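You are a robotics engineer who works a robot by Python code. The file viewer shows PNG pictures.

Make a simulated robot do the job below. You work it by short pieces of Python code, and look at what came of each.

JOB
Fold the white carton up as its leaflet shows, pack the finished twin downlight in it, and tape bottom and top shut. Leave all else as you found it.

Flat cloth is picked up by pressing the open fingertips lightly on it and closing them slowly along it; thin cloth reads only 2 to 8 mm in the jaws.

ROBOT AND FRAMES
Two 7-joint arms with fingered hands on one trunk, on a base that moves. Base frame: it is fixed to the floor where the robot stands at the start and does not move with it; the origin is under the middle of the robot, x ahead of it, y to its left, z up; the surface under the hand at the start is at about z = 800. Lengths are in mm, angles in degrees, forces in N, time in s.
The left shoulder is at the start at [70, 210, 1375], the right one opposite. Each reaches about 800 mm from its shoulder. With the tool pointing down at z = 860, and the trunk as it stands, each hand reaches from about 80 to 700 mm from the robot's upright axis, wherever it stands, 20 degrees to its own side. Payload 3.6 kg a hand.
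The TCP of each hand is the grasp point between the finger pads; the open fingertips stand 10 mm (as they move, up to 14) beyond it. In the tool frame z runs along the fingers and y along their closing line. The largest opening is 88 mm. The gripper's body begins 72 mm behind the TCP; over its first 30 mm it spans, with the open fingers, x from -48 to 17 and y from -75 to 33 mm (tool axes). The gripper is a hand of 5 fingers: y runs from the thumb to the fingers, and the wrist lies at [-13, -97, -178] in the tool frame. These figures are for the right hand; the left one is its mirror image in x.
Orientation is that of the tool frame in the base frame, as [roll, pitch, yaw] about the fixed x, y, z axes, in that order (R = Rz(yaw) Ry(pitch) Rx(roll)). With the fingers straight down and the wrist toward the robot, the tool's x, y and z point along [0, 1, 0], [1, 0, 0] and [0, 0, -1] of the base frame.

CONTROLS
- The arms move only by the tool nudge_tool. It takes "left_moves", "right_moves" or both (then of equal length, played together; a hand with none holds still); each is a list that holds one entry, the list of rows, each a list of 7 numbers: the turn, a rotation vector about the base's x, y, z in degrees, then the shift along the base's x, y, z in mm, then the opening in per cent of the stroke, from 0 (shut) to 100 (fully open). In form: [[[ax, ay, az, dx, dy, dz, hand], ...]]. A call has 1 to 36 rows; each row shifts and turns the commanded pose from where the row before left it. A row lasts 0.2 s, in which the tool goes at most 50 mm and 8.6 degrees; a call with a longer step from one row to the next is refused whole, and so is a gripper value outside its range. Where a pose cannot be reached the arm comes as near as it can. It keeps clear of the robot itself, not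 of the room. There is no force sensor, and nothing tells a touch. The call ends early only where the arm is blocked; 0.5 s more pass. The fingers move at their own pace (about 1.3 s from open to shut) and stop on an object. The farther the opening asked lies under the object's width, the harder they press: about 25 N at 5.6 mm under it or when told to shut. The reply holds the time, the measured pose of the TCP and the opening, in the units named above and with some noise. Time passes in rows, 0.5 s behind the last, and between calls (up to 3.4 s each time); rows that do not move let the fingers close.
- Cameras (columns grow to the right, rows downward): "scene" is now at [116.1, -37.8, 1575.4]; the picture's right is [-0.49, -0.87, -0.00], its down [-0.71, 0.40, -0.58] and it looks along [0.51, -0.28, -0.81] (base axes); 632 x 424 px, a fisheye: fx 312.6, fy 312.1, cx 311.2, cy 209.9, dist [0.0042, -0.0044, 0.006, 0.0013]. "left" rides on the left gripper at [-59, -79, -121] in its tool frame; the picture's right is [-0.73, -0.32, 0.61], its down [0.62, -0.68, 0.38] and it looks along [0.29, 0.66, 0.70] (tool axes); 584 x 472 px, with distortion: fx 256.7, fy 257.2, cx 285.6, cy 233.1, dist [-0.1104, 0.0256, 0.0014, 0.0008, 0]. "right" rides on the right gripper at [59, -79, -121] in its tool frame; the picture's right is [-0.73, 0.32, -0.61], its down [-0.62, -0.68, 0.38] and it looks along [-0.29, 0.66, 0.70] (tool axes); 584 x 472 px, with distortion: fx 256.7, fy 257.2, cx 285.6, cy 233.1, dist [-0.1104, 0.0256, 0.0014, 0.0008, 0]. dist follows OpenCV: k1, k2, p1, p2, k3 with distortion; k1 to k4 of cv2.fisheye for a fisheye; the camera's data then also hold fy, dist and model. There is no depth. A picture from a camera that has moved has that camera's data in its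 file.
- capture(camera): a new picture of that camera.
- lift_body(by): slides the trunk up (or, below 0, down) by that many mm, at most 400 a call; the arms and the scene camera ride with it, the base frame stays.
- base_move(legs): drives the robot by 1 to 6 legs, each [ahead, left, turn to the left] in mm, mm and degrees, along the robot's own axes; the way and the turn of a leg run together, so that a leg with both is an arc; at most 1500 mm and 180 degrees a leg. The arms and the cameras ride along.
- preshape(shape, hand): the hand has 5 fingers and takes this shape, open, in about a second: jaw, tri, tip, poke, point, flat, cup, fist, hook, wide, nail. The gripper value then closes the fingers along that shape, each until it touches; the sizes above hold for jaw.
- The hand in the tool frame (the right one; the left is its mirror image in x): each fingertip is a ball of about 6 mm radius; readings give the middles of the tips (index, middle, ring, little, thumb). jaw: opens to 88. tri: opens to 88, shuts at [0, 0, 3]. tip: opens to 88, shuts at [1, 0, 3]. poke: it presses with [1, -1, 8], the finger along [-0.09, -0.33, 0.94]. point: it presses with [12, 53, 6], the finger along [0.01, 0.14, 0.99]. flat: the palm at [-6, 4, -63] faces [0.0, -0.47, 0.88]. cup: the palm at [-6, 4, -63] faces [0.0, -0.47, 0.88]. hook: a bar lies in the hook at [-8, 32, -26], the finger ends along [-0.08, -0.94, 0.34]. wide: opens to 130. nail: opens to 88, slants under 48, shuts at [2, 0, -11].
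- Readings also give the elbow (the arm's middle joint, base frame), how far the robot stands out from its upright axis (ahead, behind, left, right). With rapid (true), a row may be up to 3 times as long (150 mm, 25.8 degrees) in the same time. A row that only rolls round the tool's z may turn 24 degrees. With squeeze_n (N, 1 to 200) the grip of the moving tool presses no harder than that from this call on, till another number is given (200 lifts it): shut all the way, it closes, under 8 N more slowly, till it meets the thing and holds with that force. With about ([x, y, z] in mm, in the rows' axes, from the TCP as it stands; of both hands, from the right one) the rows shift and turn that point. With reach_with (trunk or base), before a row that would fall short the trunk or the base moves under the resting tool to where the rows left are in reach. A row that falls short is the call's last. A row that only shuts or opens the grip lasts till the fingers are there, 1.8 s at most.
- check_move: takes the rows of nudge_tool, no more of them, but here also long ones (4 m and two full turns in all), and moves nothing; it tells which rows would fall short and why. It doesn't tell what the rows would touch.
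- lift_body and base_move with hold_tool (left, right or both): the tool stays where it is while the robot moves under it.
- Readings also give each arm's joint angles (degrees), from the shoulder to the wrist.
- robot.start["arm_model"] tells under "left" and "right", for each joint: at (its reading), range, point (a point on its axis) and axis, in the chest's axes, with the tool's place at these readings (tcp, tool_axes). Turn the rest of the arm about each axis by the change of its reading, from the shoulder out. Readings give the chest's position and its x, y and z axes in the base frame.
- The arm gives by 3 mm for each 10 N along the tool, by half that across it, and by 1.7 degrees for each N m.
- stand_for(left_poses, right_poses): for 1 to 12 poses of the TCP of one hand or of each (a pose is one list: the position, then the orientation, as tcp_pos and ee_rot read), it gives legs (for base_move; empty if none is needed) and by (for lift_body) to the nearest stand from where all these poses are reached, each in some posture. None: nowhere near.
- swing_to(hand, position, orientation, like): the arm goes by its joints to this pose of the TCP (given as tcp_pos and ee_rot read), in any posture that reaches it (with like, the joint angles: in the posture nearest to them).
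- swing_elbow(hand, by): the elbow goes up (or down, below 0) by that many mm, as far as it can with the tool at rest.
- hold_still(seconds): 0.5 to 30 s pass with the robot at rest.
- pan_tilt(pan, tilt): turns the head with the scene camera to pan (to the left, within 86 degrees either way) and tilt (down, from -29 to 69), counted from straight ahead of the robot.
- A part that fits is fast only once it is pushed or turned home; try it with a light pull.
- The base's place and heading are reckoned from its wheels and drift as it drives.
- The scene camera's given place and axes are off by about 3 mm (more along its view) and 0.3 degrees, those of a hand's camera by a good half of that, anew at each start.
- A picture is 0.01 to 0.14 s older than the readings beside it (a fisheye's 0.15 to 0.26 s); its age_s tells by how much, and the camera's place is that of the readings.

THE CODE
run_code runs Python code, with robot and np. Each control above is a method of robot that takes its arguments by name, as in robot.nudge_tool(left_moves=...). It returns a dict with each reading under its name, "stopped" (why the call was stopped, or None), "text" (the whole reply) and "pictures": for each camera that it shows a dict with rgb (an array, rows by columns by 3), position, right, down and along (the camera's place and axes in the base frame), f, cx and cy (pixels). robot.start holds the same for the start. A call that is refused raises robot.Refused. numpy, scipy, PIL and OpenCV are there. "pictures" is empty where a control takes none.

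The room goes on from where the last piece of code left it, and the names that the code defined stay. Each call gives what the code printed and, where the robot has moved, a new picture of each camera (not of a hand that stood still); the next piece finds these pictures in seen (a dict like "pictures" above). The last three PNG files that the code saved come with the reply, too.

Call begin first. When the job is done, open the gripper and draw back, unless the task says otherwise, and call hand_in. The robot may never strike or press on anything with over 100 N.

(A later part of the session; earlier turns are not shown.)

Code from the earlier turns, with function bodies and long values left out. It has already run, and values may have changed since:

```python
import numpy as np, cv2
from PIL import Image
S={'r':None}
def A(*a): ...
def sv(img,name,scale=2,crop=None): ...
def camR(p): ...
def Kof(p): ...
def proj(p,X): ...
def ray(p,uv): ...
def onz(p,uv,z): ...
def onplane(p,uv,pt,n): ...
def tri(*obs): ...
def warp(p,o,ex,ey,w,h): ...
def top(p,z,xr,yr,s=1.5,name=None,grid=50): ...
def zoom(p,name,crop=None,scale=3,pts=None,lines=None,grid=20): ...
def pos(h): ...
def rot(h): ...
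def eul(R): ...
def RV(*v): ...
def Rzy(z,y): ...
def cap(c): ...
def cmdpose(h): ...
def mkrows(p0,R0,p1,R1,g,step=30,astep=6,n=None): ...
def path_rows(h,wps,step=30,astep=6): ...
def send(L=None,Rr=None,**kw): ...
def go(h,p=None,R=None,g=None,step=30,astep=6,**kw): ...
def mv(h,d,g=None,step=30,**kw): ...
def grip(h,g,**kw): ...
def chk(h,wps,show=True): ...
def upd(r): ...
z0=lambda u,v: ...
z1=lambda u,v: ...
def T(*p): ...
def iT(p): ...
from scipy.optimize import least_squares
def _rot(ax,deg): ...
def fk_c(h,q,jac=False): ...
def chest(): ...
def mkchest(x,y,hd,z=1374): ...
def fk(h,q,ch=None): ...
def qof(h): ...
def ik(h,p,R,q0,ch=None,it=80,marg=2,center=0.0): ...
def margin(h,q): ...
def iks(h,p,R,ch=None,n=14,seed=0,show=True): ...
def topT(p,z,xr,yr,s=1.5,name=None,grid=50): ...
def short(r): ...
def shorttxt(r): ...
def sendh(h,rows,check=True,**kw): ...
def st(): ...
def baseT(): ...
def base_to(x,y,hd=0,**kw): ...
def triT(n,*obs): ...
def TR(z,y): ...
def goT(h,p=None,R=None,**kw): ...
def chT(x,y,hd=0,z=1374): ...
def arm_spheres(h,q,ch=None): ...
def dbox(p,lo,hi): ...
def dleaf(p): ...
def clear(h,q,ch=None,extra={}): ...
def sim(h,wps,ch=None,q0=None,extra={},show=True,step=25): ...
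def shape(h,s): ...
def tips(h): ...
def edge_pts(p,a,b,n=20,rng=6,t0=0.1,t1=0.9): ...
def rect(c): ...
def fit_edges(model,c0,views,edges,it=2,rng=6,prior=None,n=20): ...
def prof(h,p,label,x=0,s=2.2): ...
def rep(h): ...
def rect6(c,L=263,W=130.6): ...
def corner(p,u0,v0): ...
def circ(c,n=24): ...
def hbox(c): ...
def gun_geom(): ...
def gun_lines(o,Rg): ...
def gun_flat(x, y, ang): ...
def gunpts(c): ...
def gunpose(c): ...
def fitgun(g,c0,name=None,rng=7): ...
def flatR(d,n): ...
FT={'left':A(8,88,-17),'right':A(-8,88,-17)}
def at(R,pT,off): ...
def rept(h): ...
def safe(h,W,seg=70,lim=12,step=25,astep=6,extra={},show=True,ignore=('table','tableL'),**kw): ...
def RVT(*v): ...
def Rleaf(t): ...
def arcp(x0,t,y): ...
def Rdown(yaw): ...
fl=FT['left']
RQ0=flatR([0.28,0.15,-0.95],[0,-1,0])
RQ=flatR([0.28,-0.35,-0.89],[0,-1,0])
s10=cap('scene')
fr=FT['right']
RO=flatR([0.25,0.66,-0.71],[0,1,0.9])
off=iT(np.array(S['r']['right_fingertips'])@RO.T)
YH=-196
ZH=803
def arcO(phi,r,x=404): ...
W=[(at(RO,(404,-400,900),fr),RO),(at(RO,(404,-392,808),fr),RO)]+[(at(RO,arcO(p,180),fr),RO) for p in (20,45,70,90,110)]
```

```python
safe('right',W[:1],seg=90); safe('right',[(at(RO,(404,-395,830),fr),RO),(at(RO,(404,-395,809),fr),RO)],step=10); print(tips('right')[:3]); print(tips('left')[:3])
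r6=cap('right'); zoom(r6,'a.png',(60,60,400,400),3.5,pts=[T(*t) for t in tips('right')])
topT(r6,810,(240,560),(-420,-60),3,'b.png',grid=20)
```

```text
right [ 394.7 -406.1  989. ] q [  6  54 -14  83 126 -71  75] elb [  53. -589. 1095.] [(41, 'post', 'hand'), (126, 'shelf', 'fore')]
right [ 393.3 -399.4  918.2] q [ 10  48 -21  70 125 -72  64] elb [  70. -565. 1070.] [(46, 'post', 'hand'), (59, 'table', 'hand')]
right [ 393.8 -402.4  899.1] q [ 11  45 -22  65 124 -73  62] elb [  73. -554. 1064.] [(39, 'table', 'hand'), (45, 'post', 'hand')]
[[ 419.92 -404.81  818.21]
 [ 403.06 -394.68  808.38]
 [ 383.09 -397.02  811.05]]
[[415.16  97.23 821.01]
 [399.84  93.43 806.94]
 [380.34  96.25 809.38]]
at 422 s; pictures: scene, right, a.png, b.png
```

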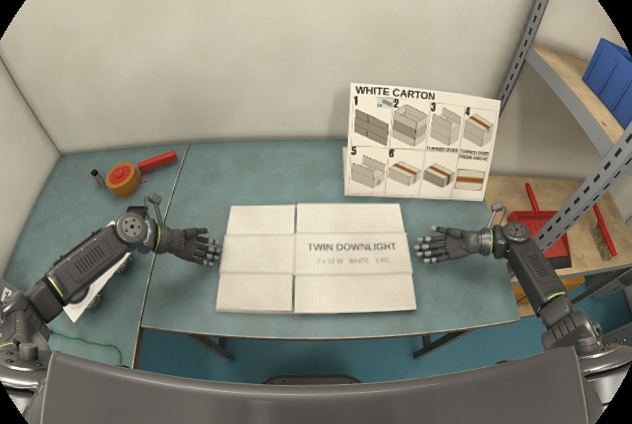

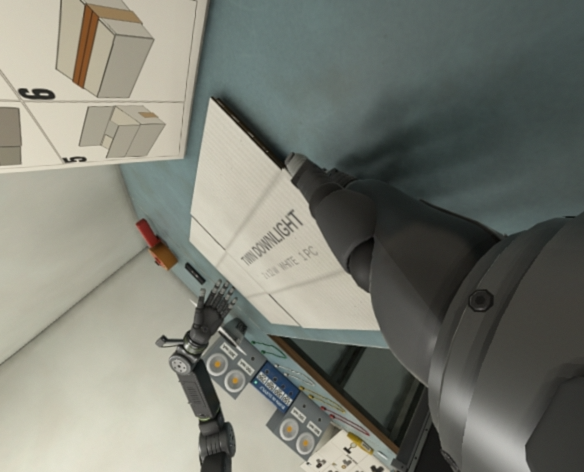

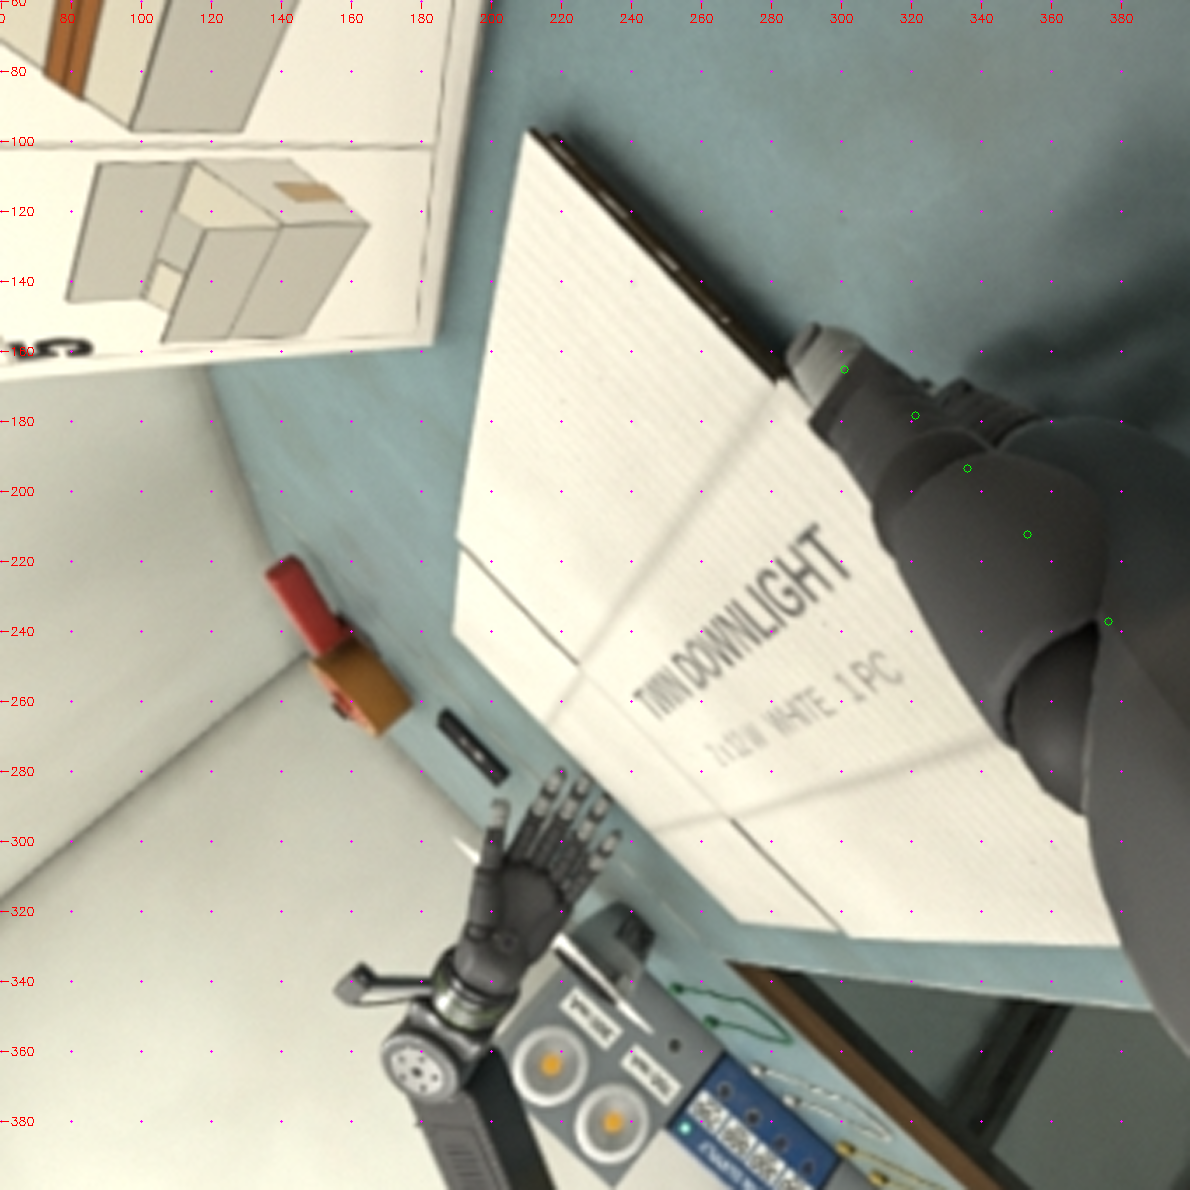

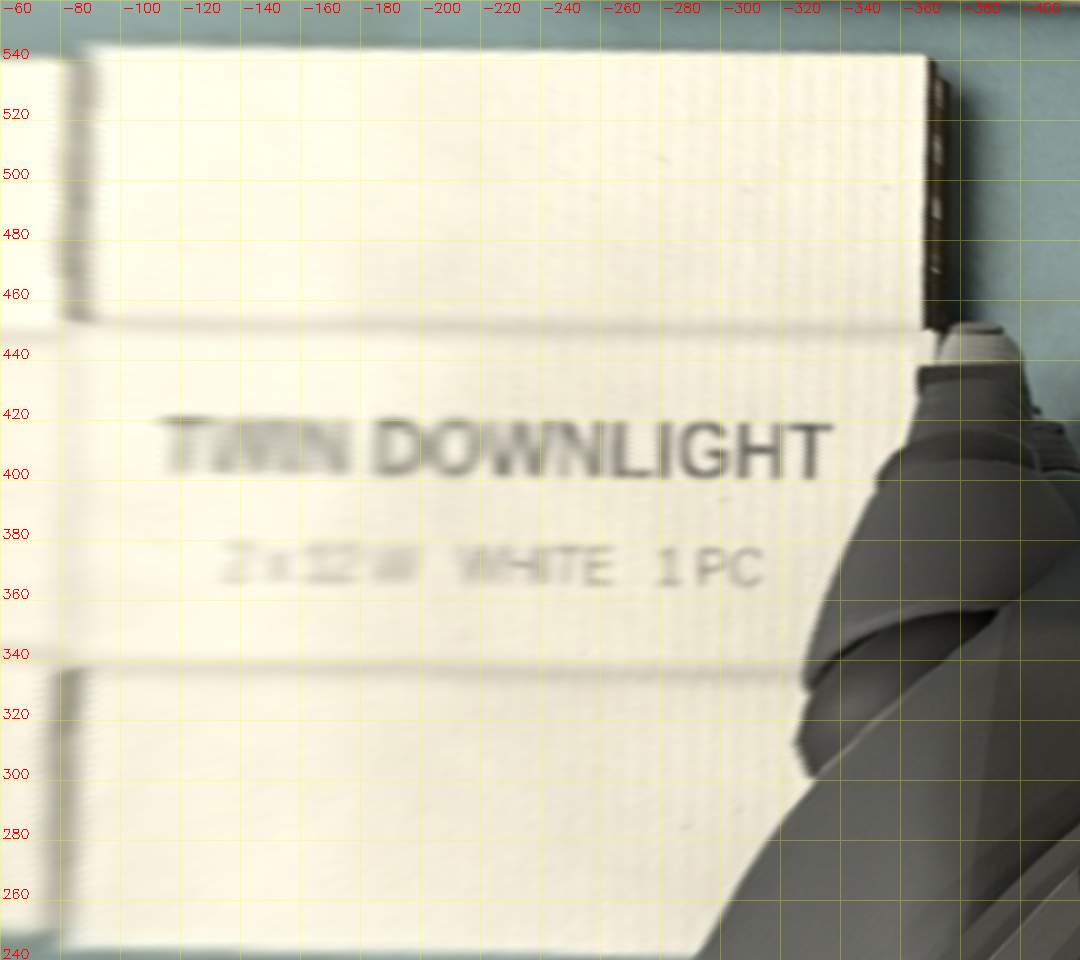

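```python
goT('right',at(RO,(404,-384,807.5),fr),RO,step=5)
mv('right',T(0,11,0),step=3); print(tips('right')[:3],tips('left')[1])
mv('right',T(0,4,20),step=4); print(tips('right')[:3],tips('left')[1])
s10=cap('scene'); r6=cap('right'); zoom(s10,'a.png',(170,170,470,340),5); zoom(r6,'b.png',(160,60,400,400),3)
```

```text
[[ 419.48 -383.91  815.05]
 [ 402.73 -372.89  807.21]
 [ 382.56 -376.38  808.07]] [401.68  95.75 808.06]
[[ 419.48 -377.59  835.71]
 [ 402.59 -367.91  826.65]
 [ 382.52 -370.18  828.8 ]] [401.7   93.62 807.51]
at 427 s; pictures: scene, right, a.png, b.png
```

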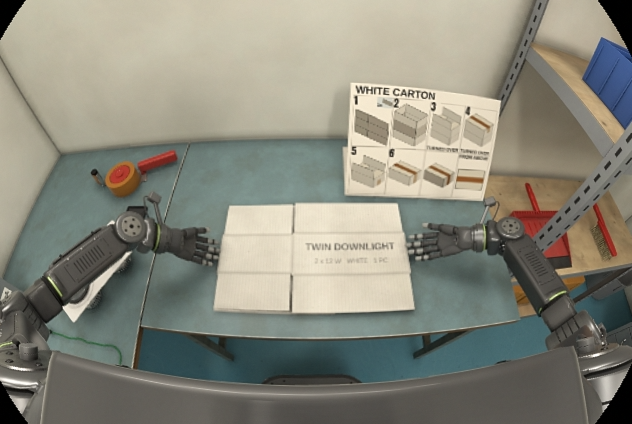

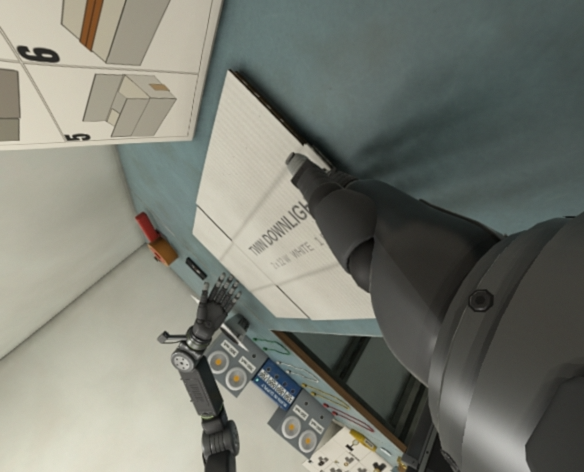

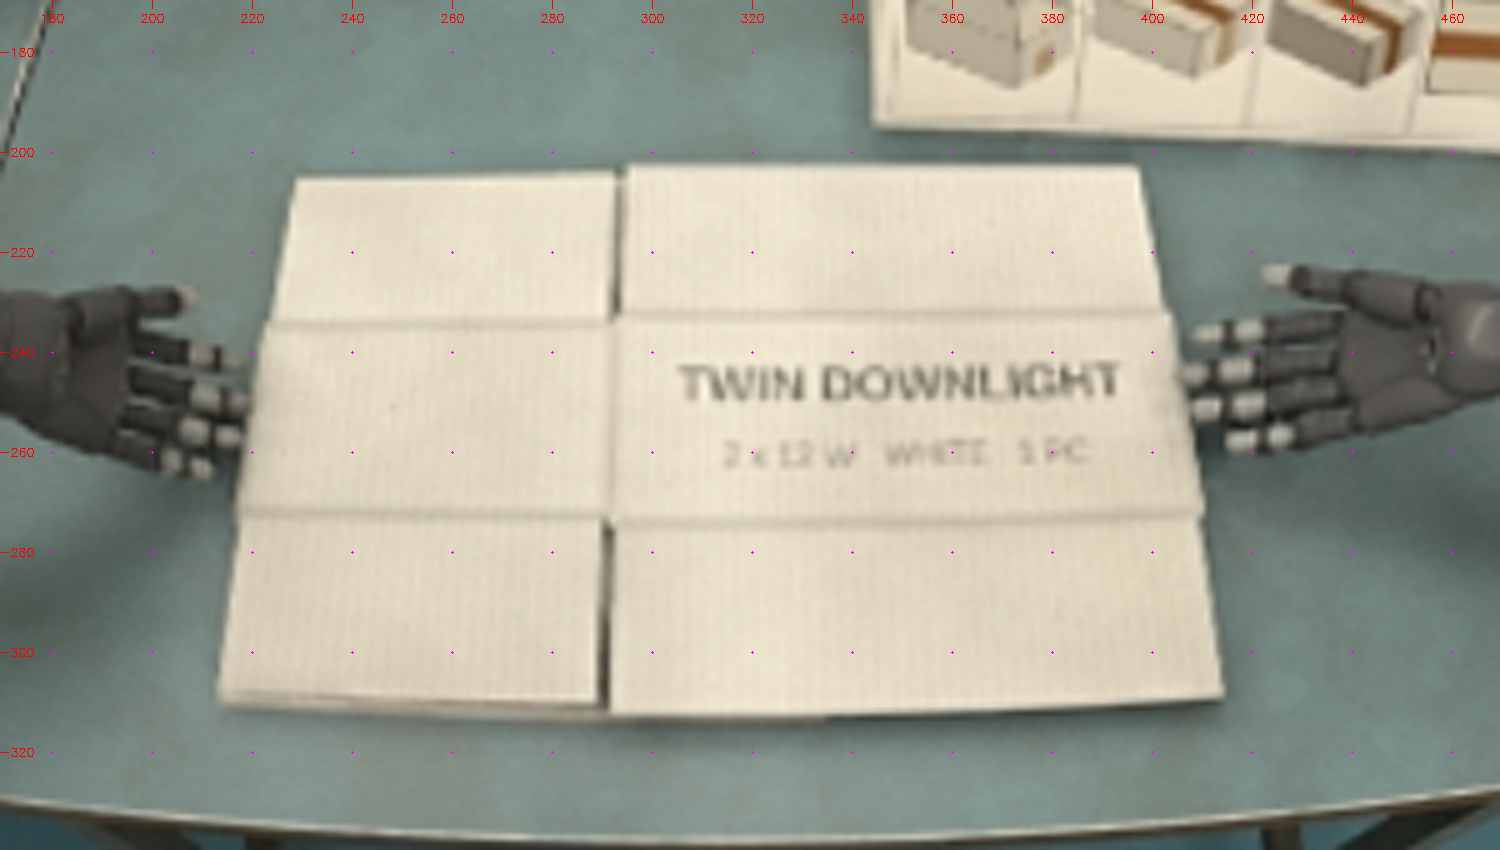

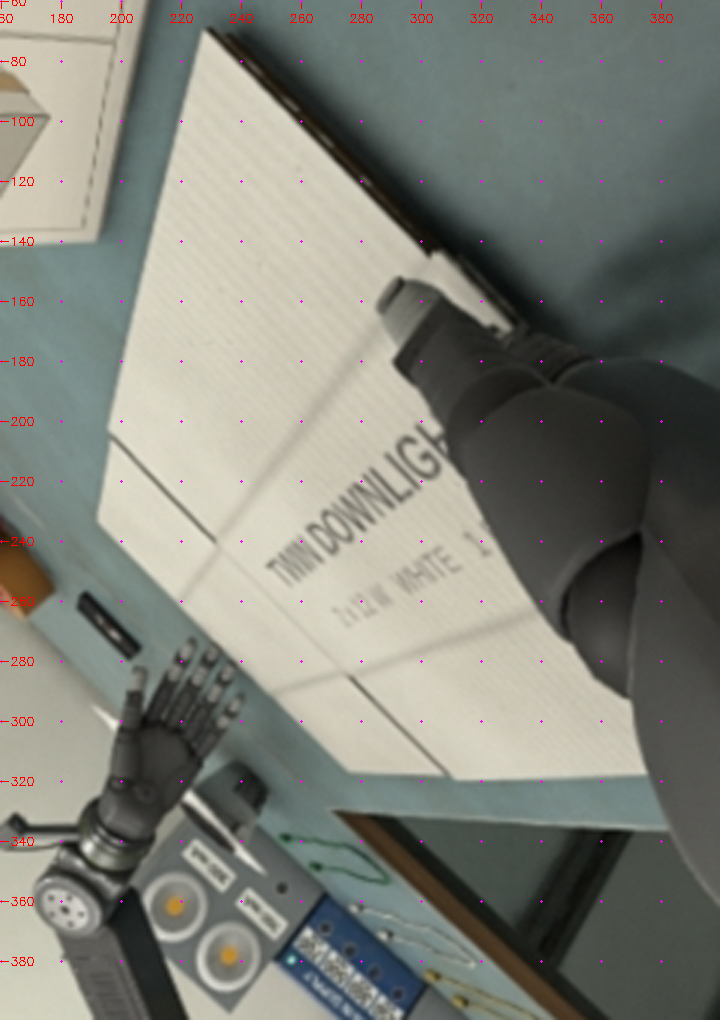

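```python
l9=cap('left')
triT('BR',(r6,(228,69)),(s10,(397.5,203)))
zoom(l9,'a.png',(170,40,490,400),3.5)
topT(l9,806,(240,560),(-160,140),3,'b.png',grid=20)
print(iT(onz(r6,[(228,69),(305,144)],813)))
```

```text
BR [ 542.2 -365.8  811.1] [2. 2.]
[[ 538.35 -368.71  813.  ]
 [ 448.67 -369.84  813.  ]]
at 427 s; pictures: a.png, b.png
```

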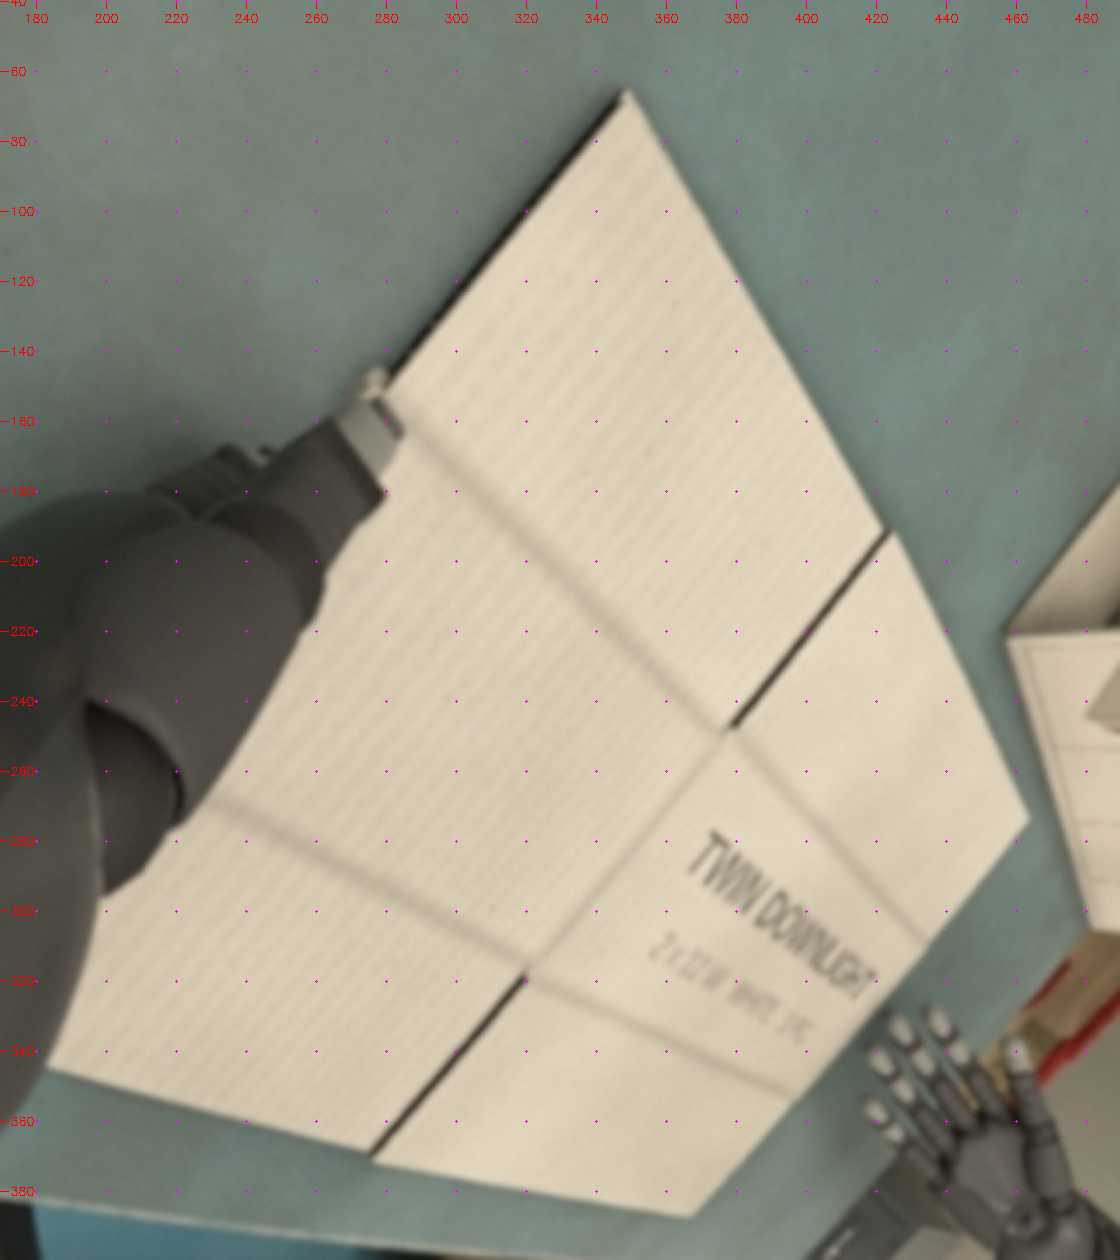

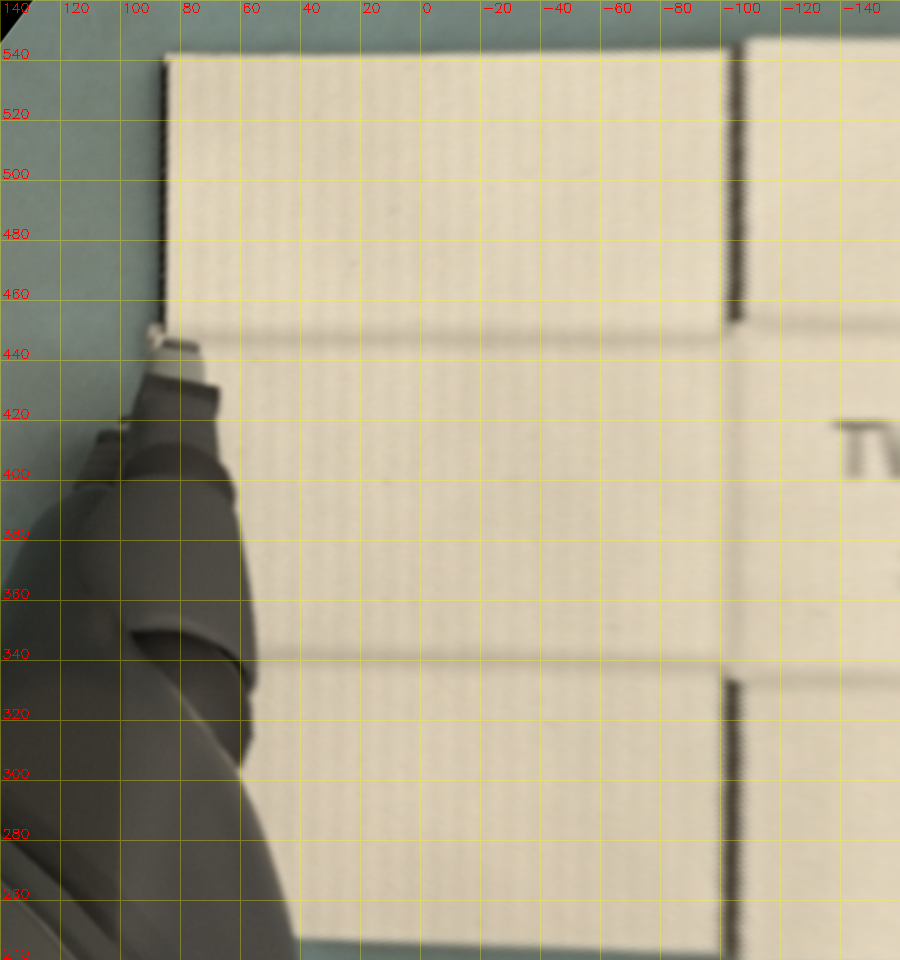

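```python
RO2=flatR([0.28,0.42,-0.86],[0,1,0.5])
mv('right',T(0,-22,5)); mv('left',(0,0,-1.5))
goT('right',at(RO2,(404,-390,825),fr),RO2); goT('right',at(RO2,(404,-386,807),fr),RO2,step=6); print(tips('right')[1:3],tips('left')[1:3])
ims=[]
def look():
    p=cap('right'); ims.append(zoom(p,None,(170,40,370,220),2.4,grid=0)); print('R',tips('right')[1:3].round(1).tolist(),'L',tips('left')[1:3].round(1).tolist(), S['r']['right_fingertips'][1],S['r']['left_fingertips'][1])
look()
mv('right',T(0,12,0),step=3); look()
mv('right',T(0,7,0),step=3); look()
mv('right',T(0,1,5),step=2); look()
mv('right',T(0,1,5),step=2); look()
mv('right',T(0,2,6),step=2); look()
Image.fromarray(np.vstack([np.hstack(ims[:3]),np.hstack(ims[3:])])).save('a.png')
```

```text
[[ 403.9  -386.59  806.89]
 [ 383.05 -387.97  807.82]] [[400.68  95.44 805.72]
 [381.22  94.84 806.62]]
R [[403.9, -386.6, 806.9], [383.0, -388.0, 807.8]] L [[400.7, 95.4, 805.7], [381.2, 94.8, 806.6]] [-8.2, 87.9, -15.7] [8.8, 88.1, -20.2]
R [[402.6, -376.3, 808.0], [382.6, -376.1, 809.4]] L [[401.4, 93.7, 806.0], [381.8, 97.1, 808.8]] [-8.9, 88.2, -17.3] [9.3, 89.4, -16.0]
R [[402.5, -374.4, 806.9], [382.9, -374.8, 809.2]] L [[399.8, 94.3, 807.1], [380.3, 97.6, 809.9]] [-9.5, 89.6, -17.6] [9.3, 89.4, -16.0]
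R [[402.4, -372.2, 808.5], [381.7, -372.1, 812.8]] L [[400.5, 94.3, 806.5], [381.0, 97.6, 809.3]] [-9.8, 91.9, -19.4] [9.3, 89.4, -16.0]
R [[402.6, -372.3, 813.7], [383.5, -371.7, 817.1]] L [[401.3, 96.6, 806.6], [381.1, 98.0, 808.4]] [-9.6, 89.8, -18.2] [8.4, 88.9, -17.9]
R [[402.9, -370.6, 821.2], [383.1, -369.8, 825.0]] L [[401.9, 98.3, 807.7], [381.5, 95.1, 812.0]] [-8.8, 89.2, -17.1] [8.9, 89.6, -17.7]
at 438 s; pictures: scene, right, a.png
```

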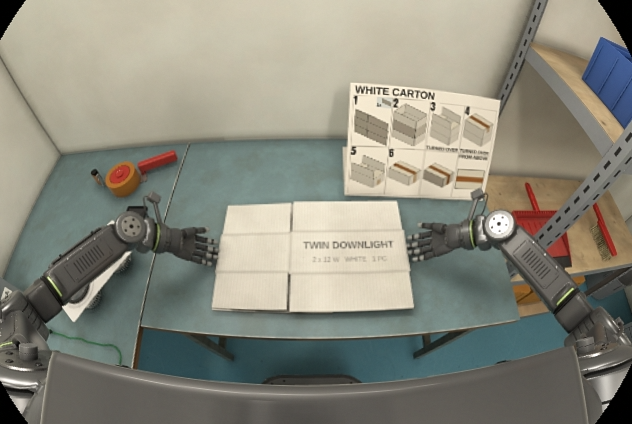

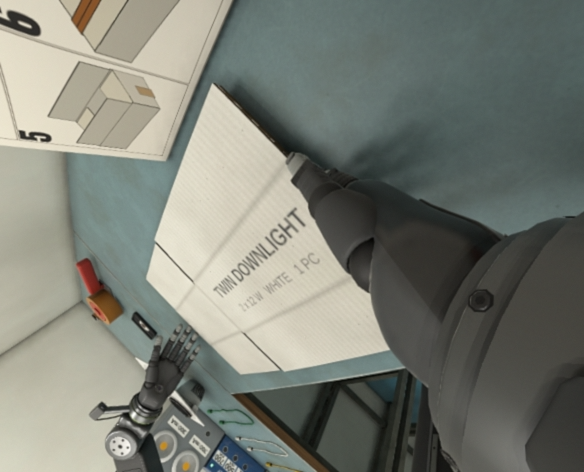

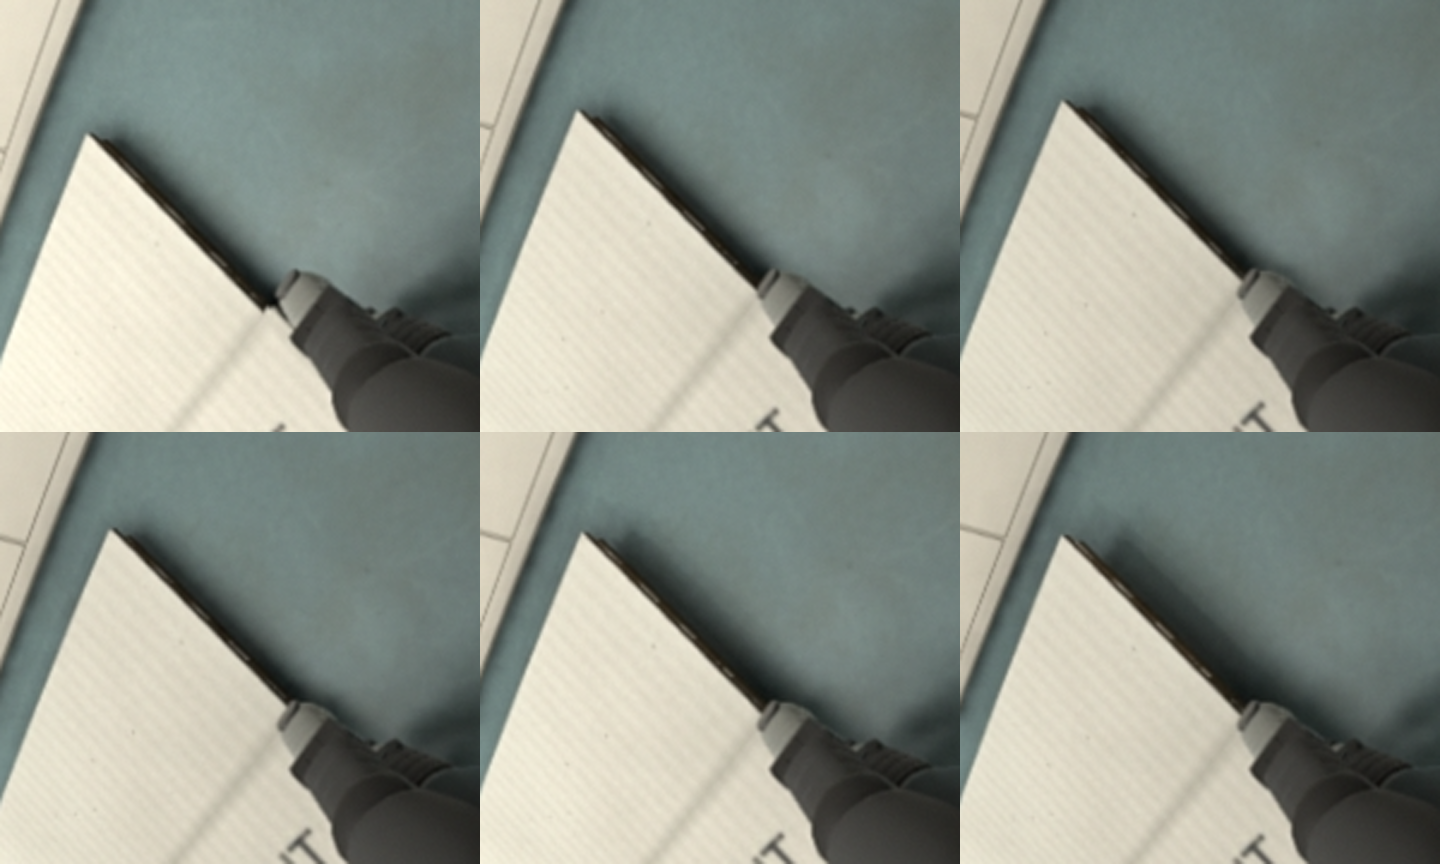

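```python
ims=[]
mv('right',T(0,2,10),step=3); look()
mv('right',T(0,3.5,12),step=3); look()
s10=cap('scene'); zoom(s10,'b.png',(170,170,470,340),5); Image.fromarray(np.hstack(ims)).save('a.png')
```

```text
R [[402.0, -368.0, 833.1], [382.8, -367.0, 836.8]] L [[402.0, 98.1, 808.1], [382.8, 98.9, 810.4]] [-9.4, 88.9, -17.3] [8.9, 89.6, -17.7]
R [[402.9, -365.0, 842.4], [383.6, -365.5, 845.0]] L [[401.2, 98.8, 807.7], [380.5, 101.2, 808.5]] [-9.5, 90.1, -17.7] [8.9, 89.2, -17.2]
at 441 s; pictures: scene, right, b.png, a.png
```

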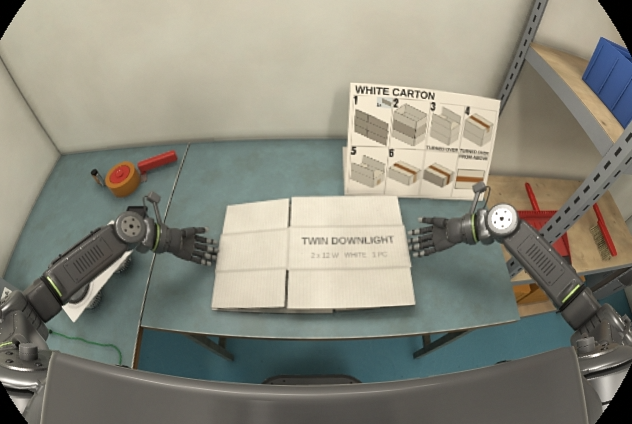

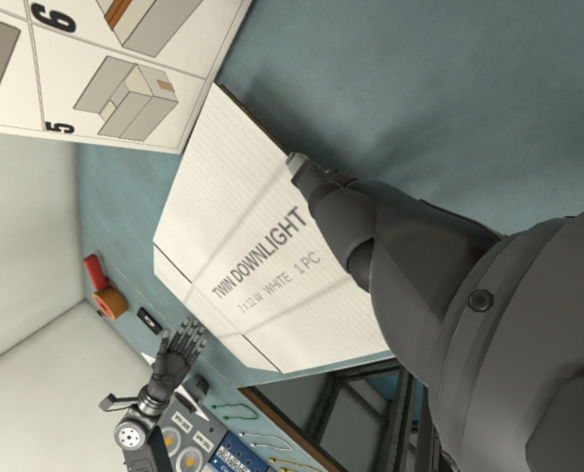

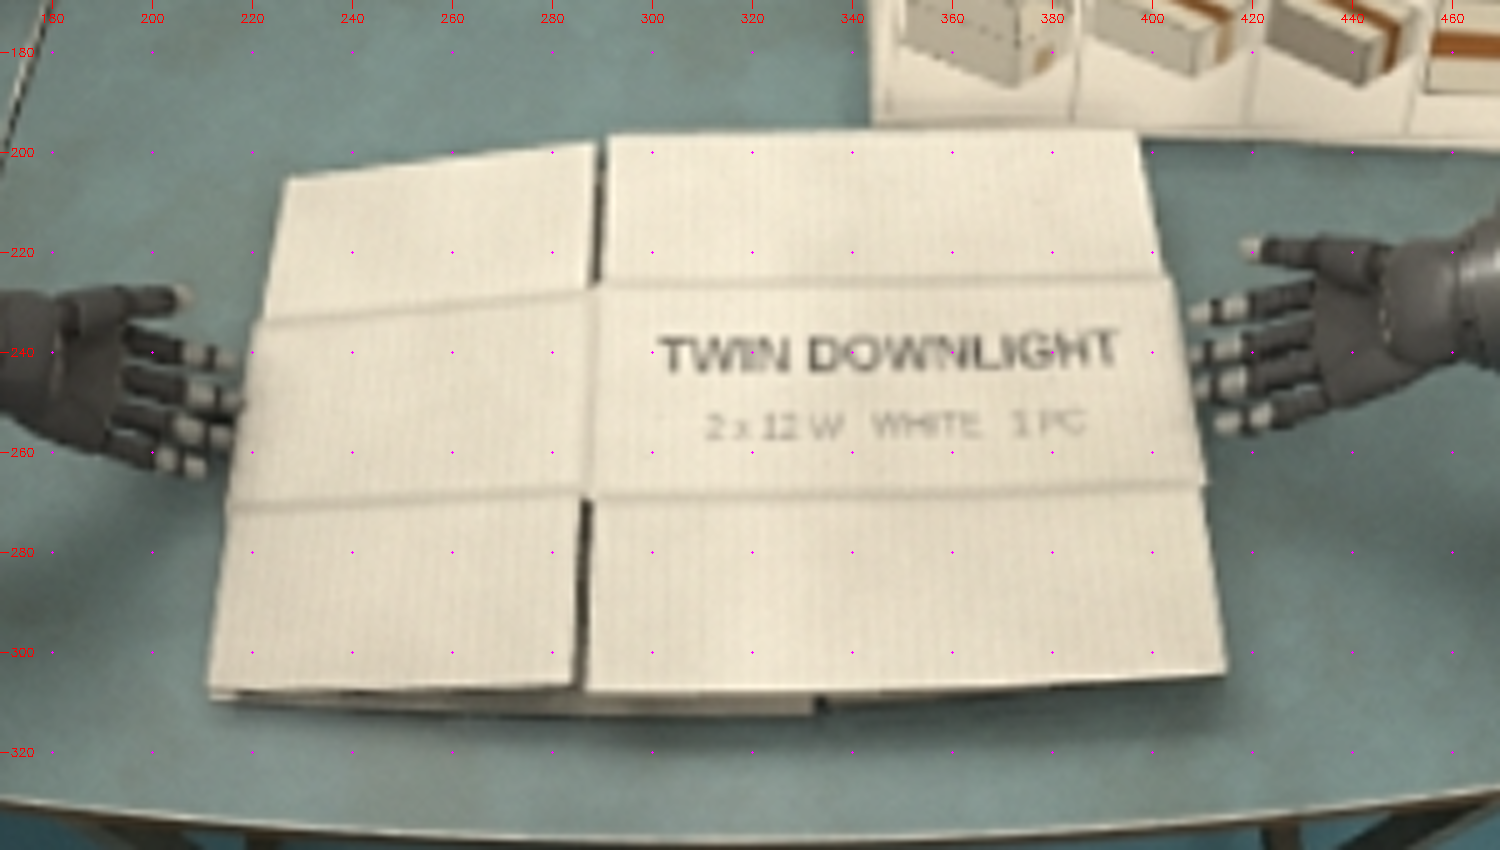

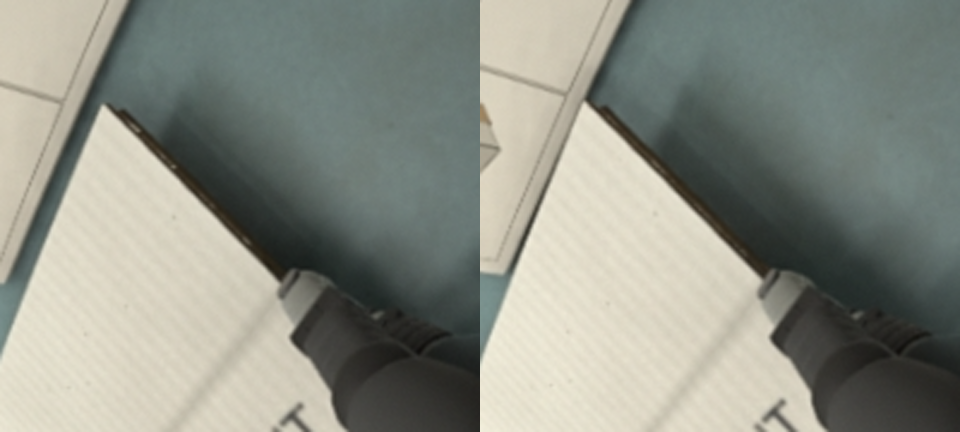

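```python
YH=-190
def RO_s(sl): 
    s=np.radians(sl);return flatR([0.27,0.963*np.sin(s),-0.963*np.cos(s)],[0,np.cos(s),np.sin(s)])
ims=[]
rows=path_rows('right',[(T(*at(RO_s(sl),arcO(p,r),fr)),RO_s(sl)) for p,r,sl in [(17,178,28),(22,177,31),(28,176,35)]],step=5,astep=2)
sendh('right',rows); look()
rows=path_rows('right',[(T(*at(RO_s(sl),arcO(p,r),fr)),RO_s(sl)) for p,r,sl in [(34,174,39),(40,172,42),(46,170,45)]],step=6,astep=2)
sendh('right',rows); look()
s10=cap('scene'); zoom(s10,'b.png',(170,130,470,340),5)
```

```text
R [[405.0, -347.5, 886.7], [384.7, -349.7, 886.1]] L [[402.2, 100.7, 807.6], [382.9, 102.1, 809.3]] [-7.9, 87.4, -16.1] [8.9, 89.2, -17.2]
R [[394.8, -299.4, 920.2], [381.6, -300.3, 926.5]] L [[398.9, 92.6, 807.5], [381.4, 93.3, 810.3]] [-16.8, 90.8, -19.1] [10.7, 85.3, -13.9]
at 447 s; pictures: scene, right, b.png
```

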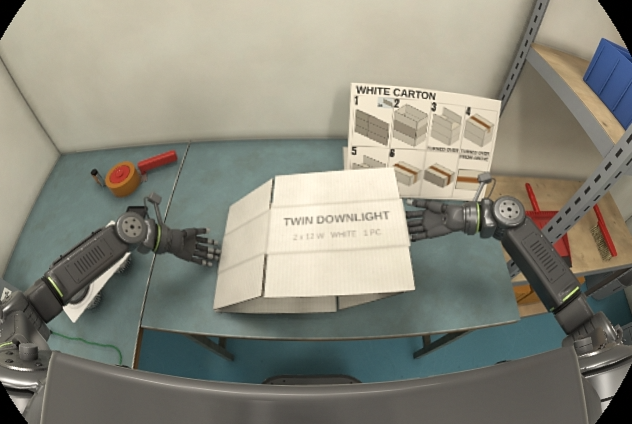

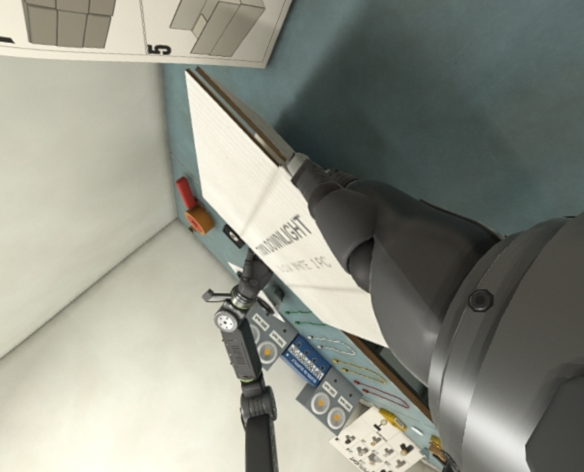

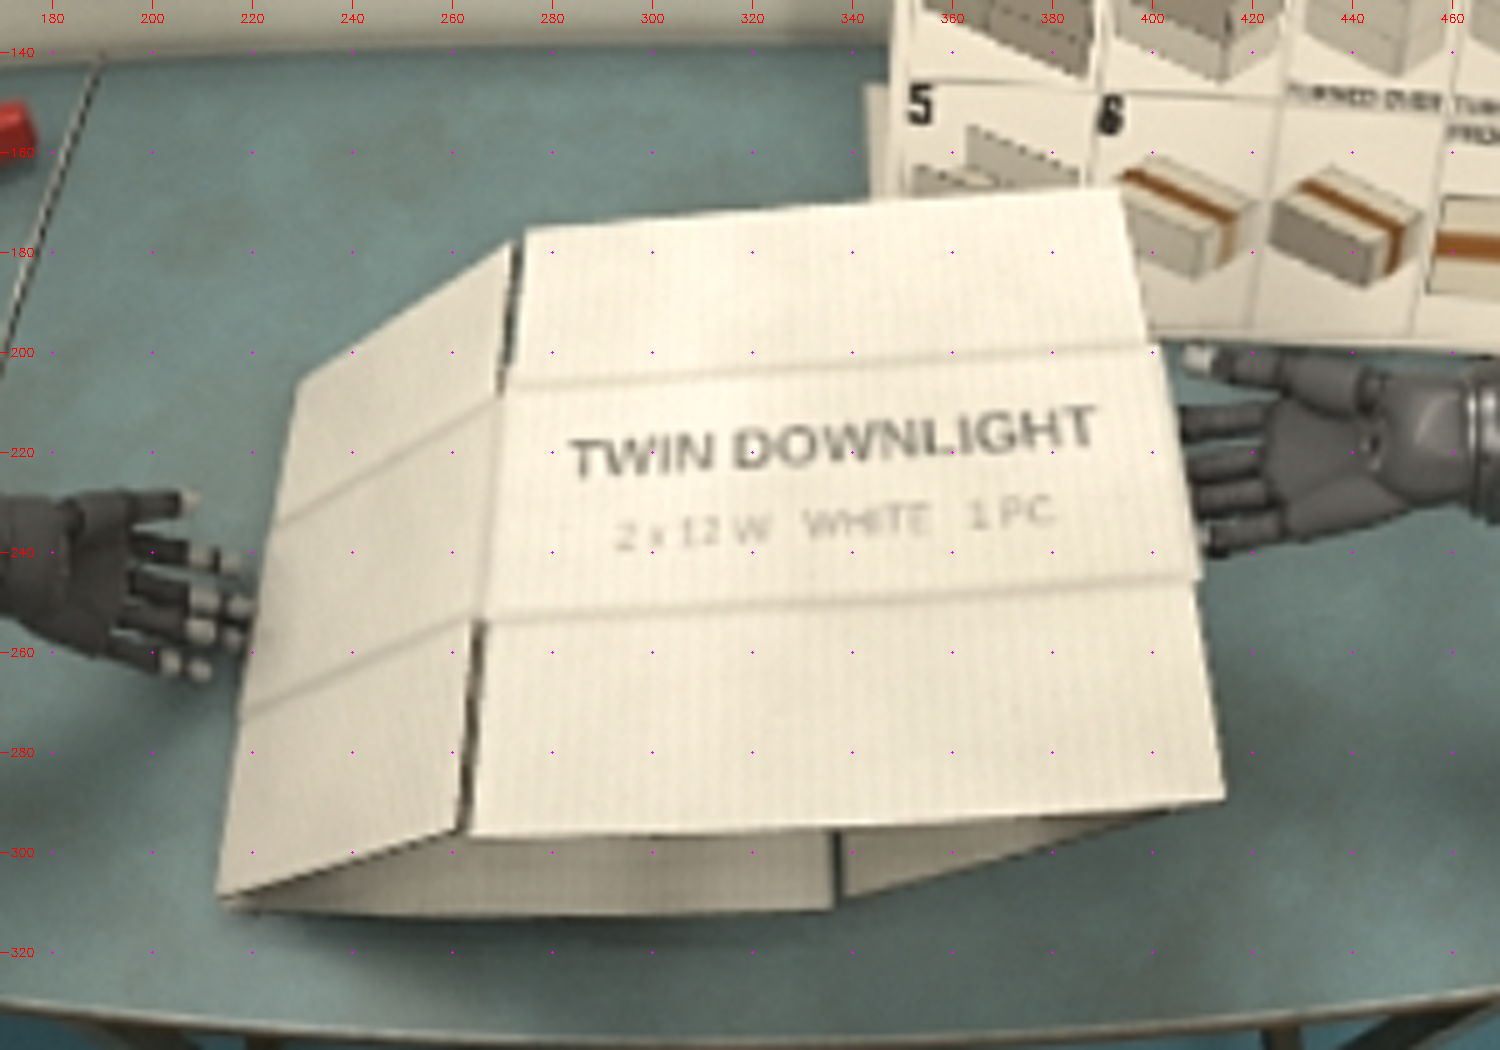

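```python
h6=r'''
CL,CW,CHL,CHS,CF=280.,181.,113.,106.,90.
def carton_local(phi,fb=(0,0,0,0),ft=(0,0,0,0)):
    """tube axis Z (+Z = top). walls: 0 A (y-), 1 B (x+), 2 A' printed (y+), 3 B' (x-). flap angles: + = inward. returns dict of points"""
    e=A(np.cos(np.radians(phi)),np.sin(np.radians(phi)),0);X=A(1,0,0);Z=A(0,0,1)
    c=[-X*CL/2-e*CW/2,X*CL/2-e*CW/2,X*CL/2+e*CW/2,-X*CL/2+e*CW/2];P={}
    for i in range(4):
        a,b=c[i],c[(i+1)%4];u=(b-a)/np.linalg.norm(b-a);n=np.cross(Z,u);H=(CHL if i%2==0 else CHS)/2
        for s,nm,f in((-1,'b',fb[i]),(1,'t',ft[i])):
            d=s*Z*np.cos(np.radians(f))+n*np.sin(np.radians(f))
            P[f'{nm}{i}h0']=a+s*H*Z;P[f'{nm}{i}h1']=b+s*H*Z
            P[f'{nm}{i}r0']=a+s*H*Z+3*u;P[f'{nm}{i}r1']=b+s*H*Z-3*u
            P[f'{nm}{i}e0']=a+s*H*Z+3*u+d*CF;P[f'{nm}{i}e1']=b+s*H*Z-3*u+d*CF
    return P
CE=[]
for i in range(4):
    CE.append((f'b{i}h0',f't{i}h0'))
    for nm in'bt': CE+=[(f'{nm}{i}h0',f'{nm}{i}h1'),(f'{nm}{i}r0',f'{nm}{i}e0'),(f'{nm}{i}r1',f'{nm}{i}e1'),(f'{nm}{i}e0',f'{nm}{i}e1')]
class Box:
    def __init__(s,o,R,phi=90,fb=(0,0,0,0),ft=(0,0,0,0)):
        s.o=np.array(o,float);s.R=np.array(R,float);s.phi=float(phi);s.fb=np.array(fb,float);s.ft=np.array(ft,float)   # T frame
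    def pts(s): return {k:s.o+s.R@v for k,v in carton_local(s.phi,s.fb,s.ft).items()}
    def lines(s): P=s.pts();return [(T(*P[a]),T(*P[b])) for a,b in CE]
    def step(s,d): return Box(s.o+d[:3],RV(d[3:6])@s.R,s.phi+d[6],s.fb+d[7:11],s.ft+d[11:15])
    def __repr__(s): return f'o {s.o.round(1)} X {s.R[:,0].round(3)} Z {s.R[:,2].round(3)} phi {s.phi:.1f} fb {s.fb.round(0)} ft {s.ft.round(0)}'
def fitbox(B,obs,pr=None,show=True):
    """obs: list of (picture, {point name: (u,v)}) ; pr: prior weights (15)"""
    w=np.array([.01]*3+[.02]*3+[.01]+[.03]*8) if pr is None else np.array(pr,float)
    def res(d):
        P=B.step(d).pts();r=[d*w]
        for p,D in obs:
            uv=proj(p,[T(*P[k]) for k in D]);r.append((uv-np.array(list(D.values()),float)).ravel())
        return np.concatenate(r)
    so=least_squares(res,np.zeros(15),loss='soft_l1',f_scale=1.5);B2=B.step(so.x)
    if show: print(B2,'| rms',np.sqrt(np.mean(so.fun[15:]**2)).round(2))
    return B2
def showbox(B,p,name,crop=None,scale=3,labels=(),grid=20):
    im=zoom(p,None,crop,scale,lines=B.lines(),grid=grid);x0,y0=(crop or (0,0))[:2];P=B.pts()
    for k in labels:
        u,v=proj(p,T(*P[k]))[0];cv2.putText(im,k,(int((u-x0)*scale)+3,int((v-y0)*scale)),0,0.45,(255,0,0),1)
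    if name: Image.fromarray(im).save(name)
    return im
'''
open('h6.py','w').write(h6); exec(h6)
# lying: X=-Y_T (to the right), Y=up, Z=X x Y
Rl=np.stack([A(0,-1,0),A(0,0,1),np.cross(A(0,-1,0),A(0,0,1))],1); print(Rl[:,2])
```

```text
[-1.  0.  0.]
at 447 s; pictures: none, as the robot has not moved
```

```python
Rl=np.stack([A(0,1,0),A(0,0,1),A(1,0,0)],1)
B=Box((395,-110,865),Rl,135)
B=fitbox(B,[(s10,dict(b2e0=(263.2,296.8),b2e1=(414.6,289.2),t2e0=(275.2,175.8),t2e1=(393.6,167.2),b1e0=(213.2,308.2),b1e1=(261.4,295.2),t1e0=(229.2,206.6),t1e1=(272,177.8),b0e0=(336,311.2),b0e1=(213.6,312),b3e1=(338.2,309.2),b2h1=(409.5,245),t2h1=(401.5,198.5),b2h0=(266,253.5),t2h0=(270,206.5)))],pr=[.01]*7+[.3]*8)
P=B.pts();print({k:P[k].round(0) for k in('b0h0','b1h0','b2h0','b3h0')})
showbox(B,s10,'a.png',(170,130,470,340),5); showbox(B,seen['right'],'b.png',None,2);
```

```text
o [ 390.5 -116.2  886. ] X [ 0.01  0.99 -0.13] Z [ 1.   -0.01 -0.  ] phi 144.8 fb [-1.  0. -0.  0.] ft [ 0. -1.  0.  0.] | rms 0.38
{'b0h0': array([ 333., -188.,  843.]), 'b1h0': array([339.,  90., 807.]), 'b2h0': array([335., -43., 929.]), 'b3h0': array([ 336., -321.,  966.])}
at 447 s; pictures: a.png, b.png
```

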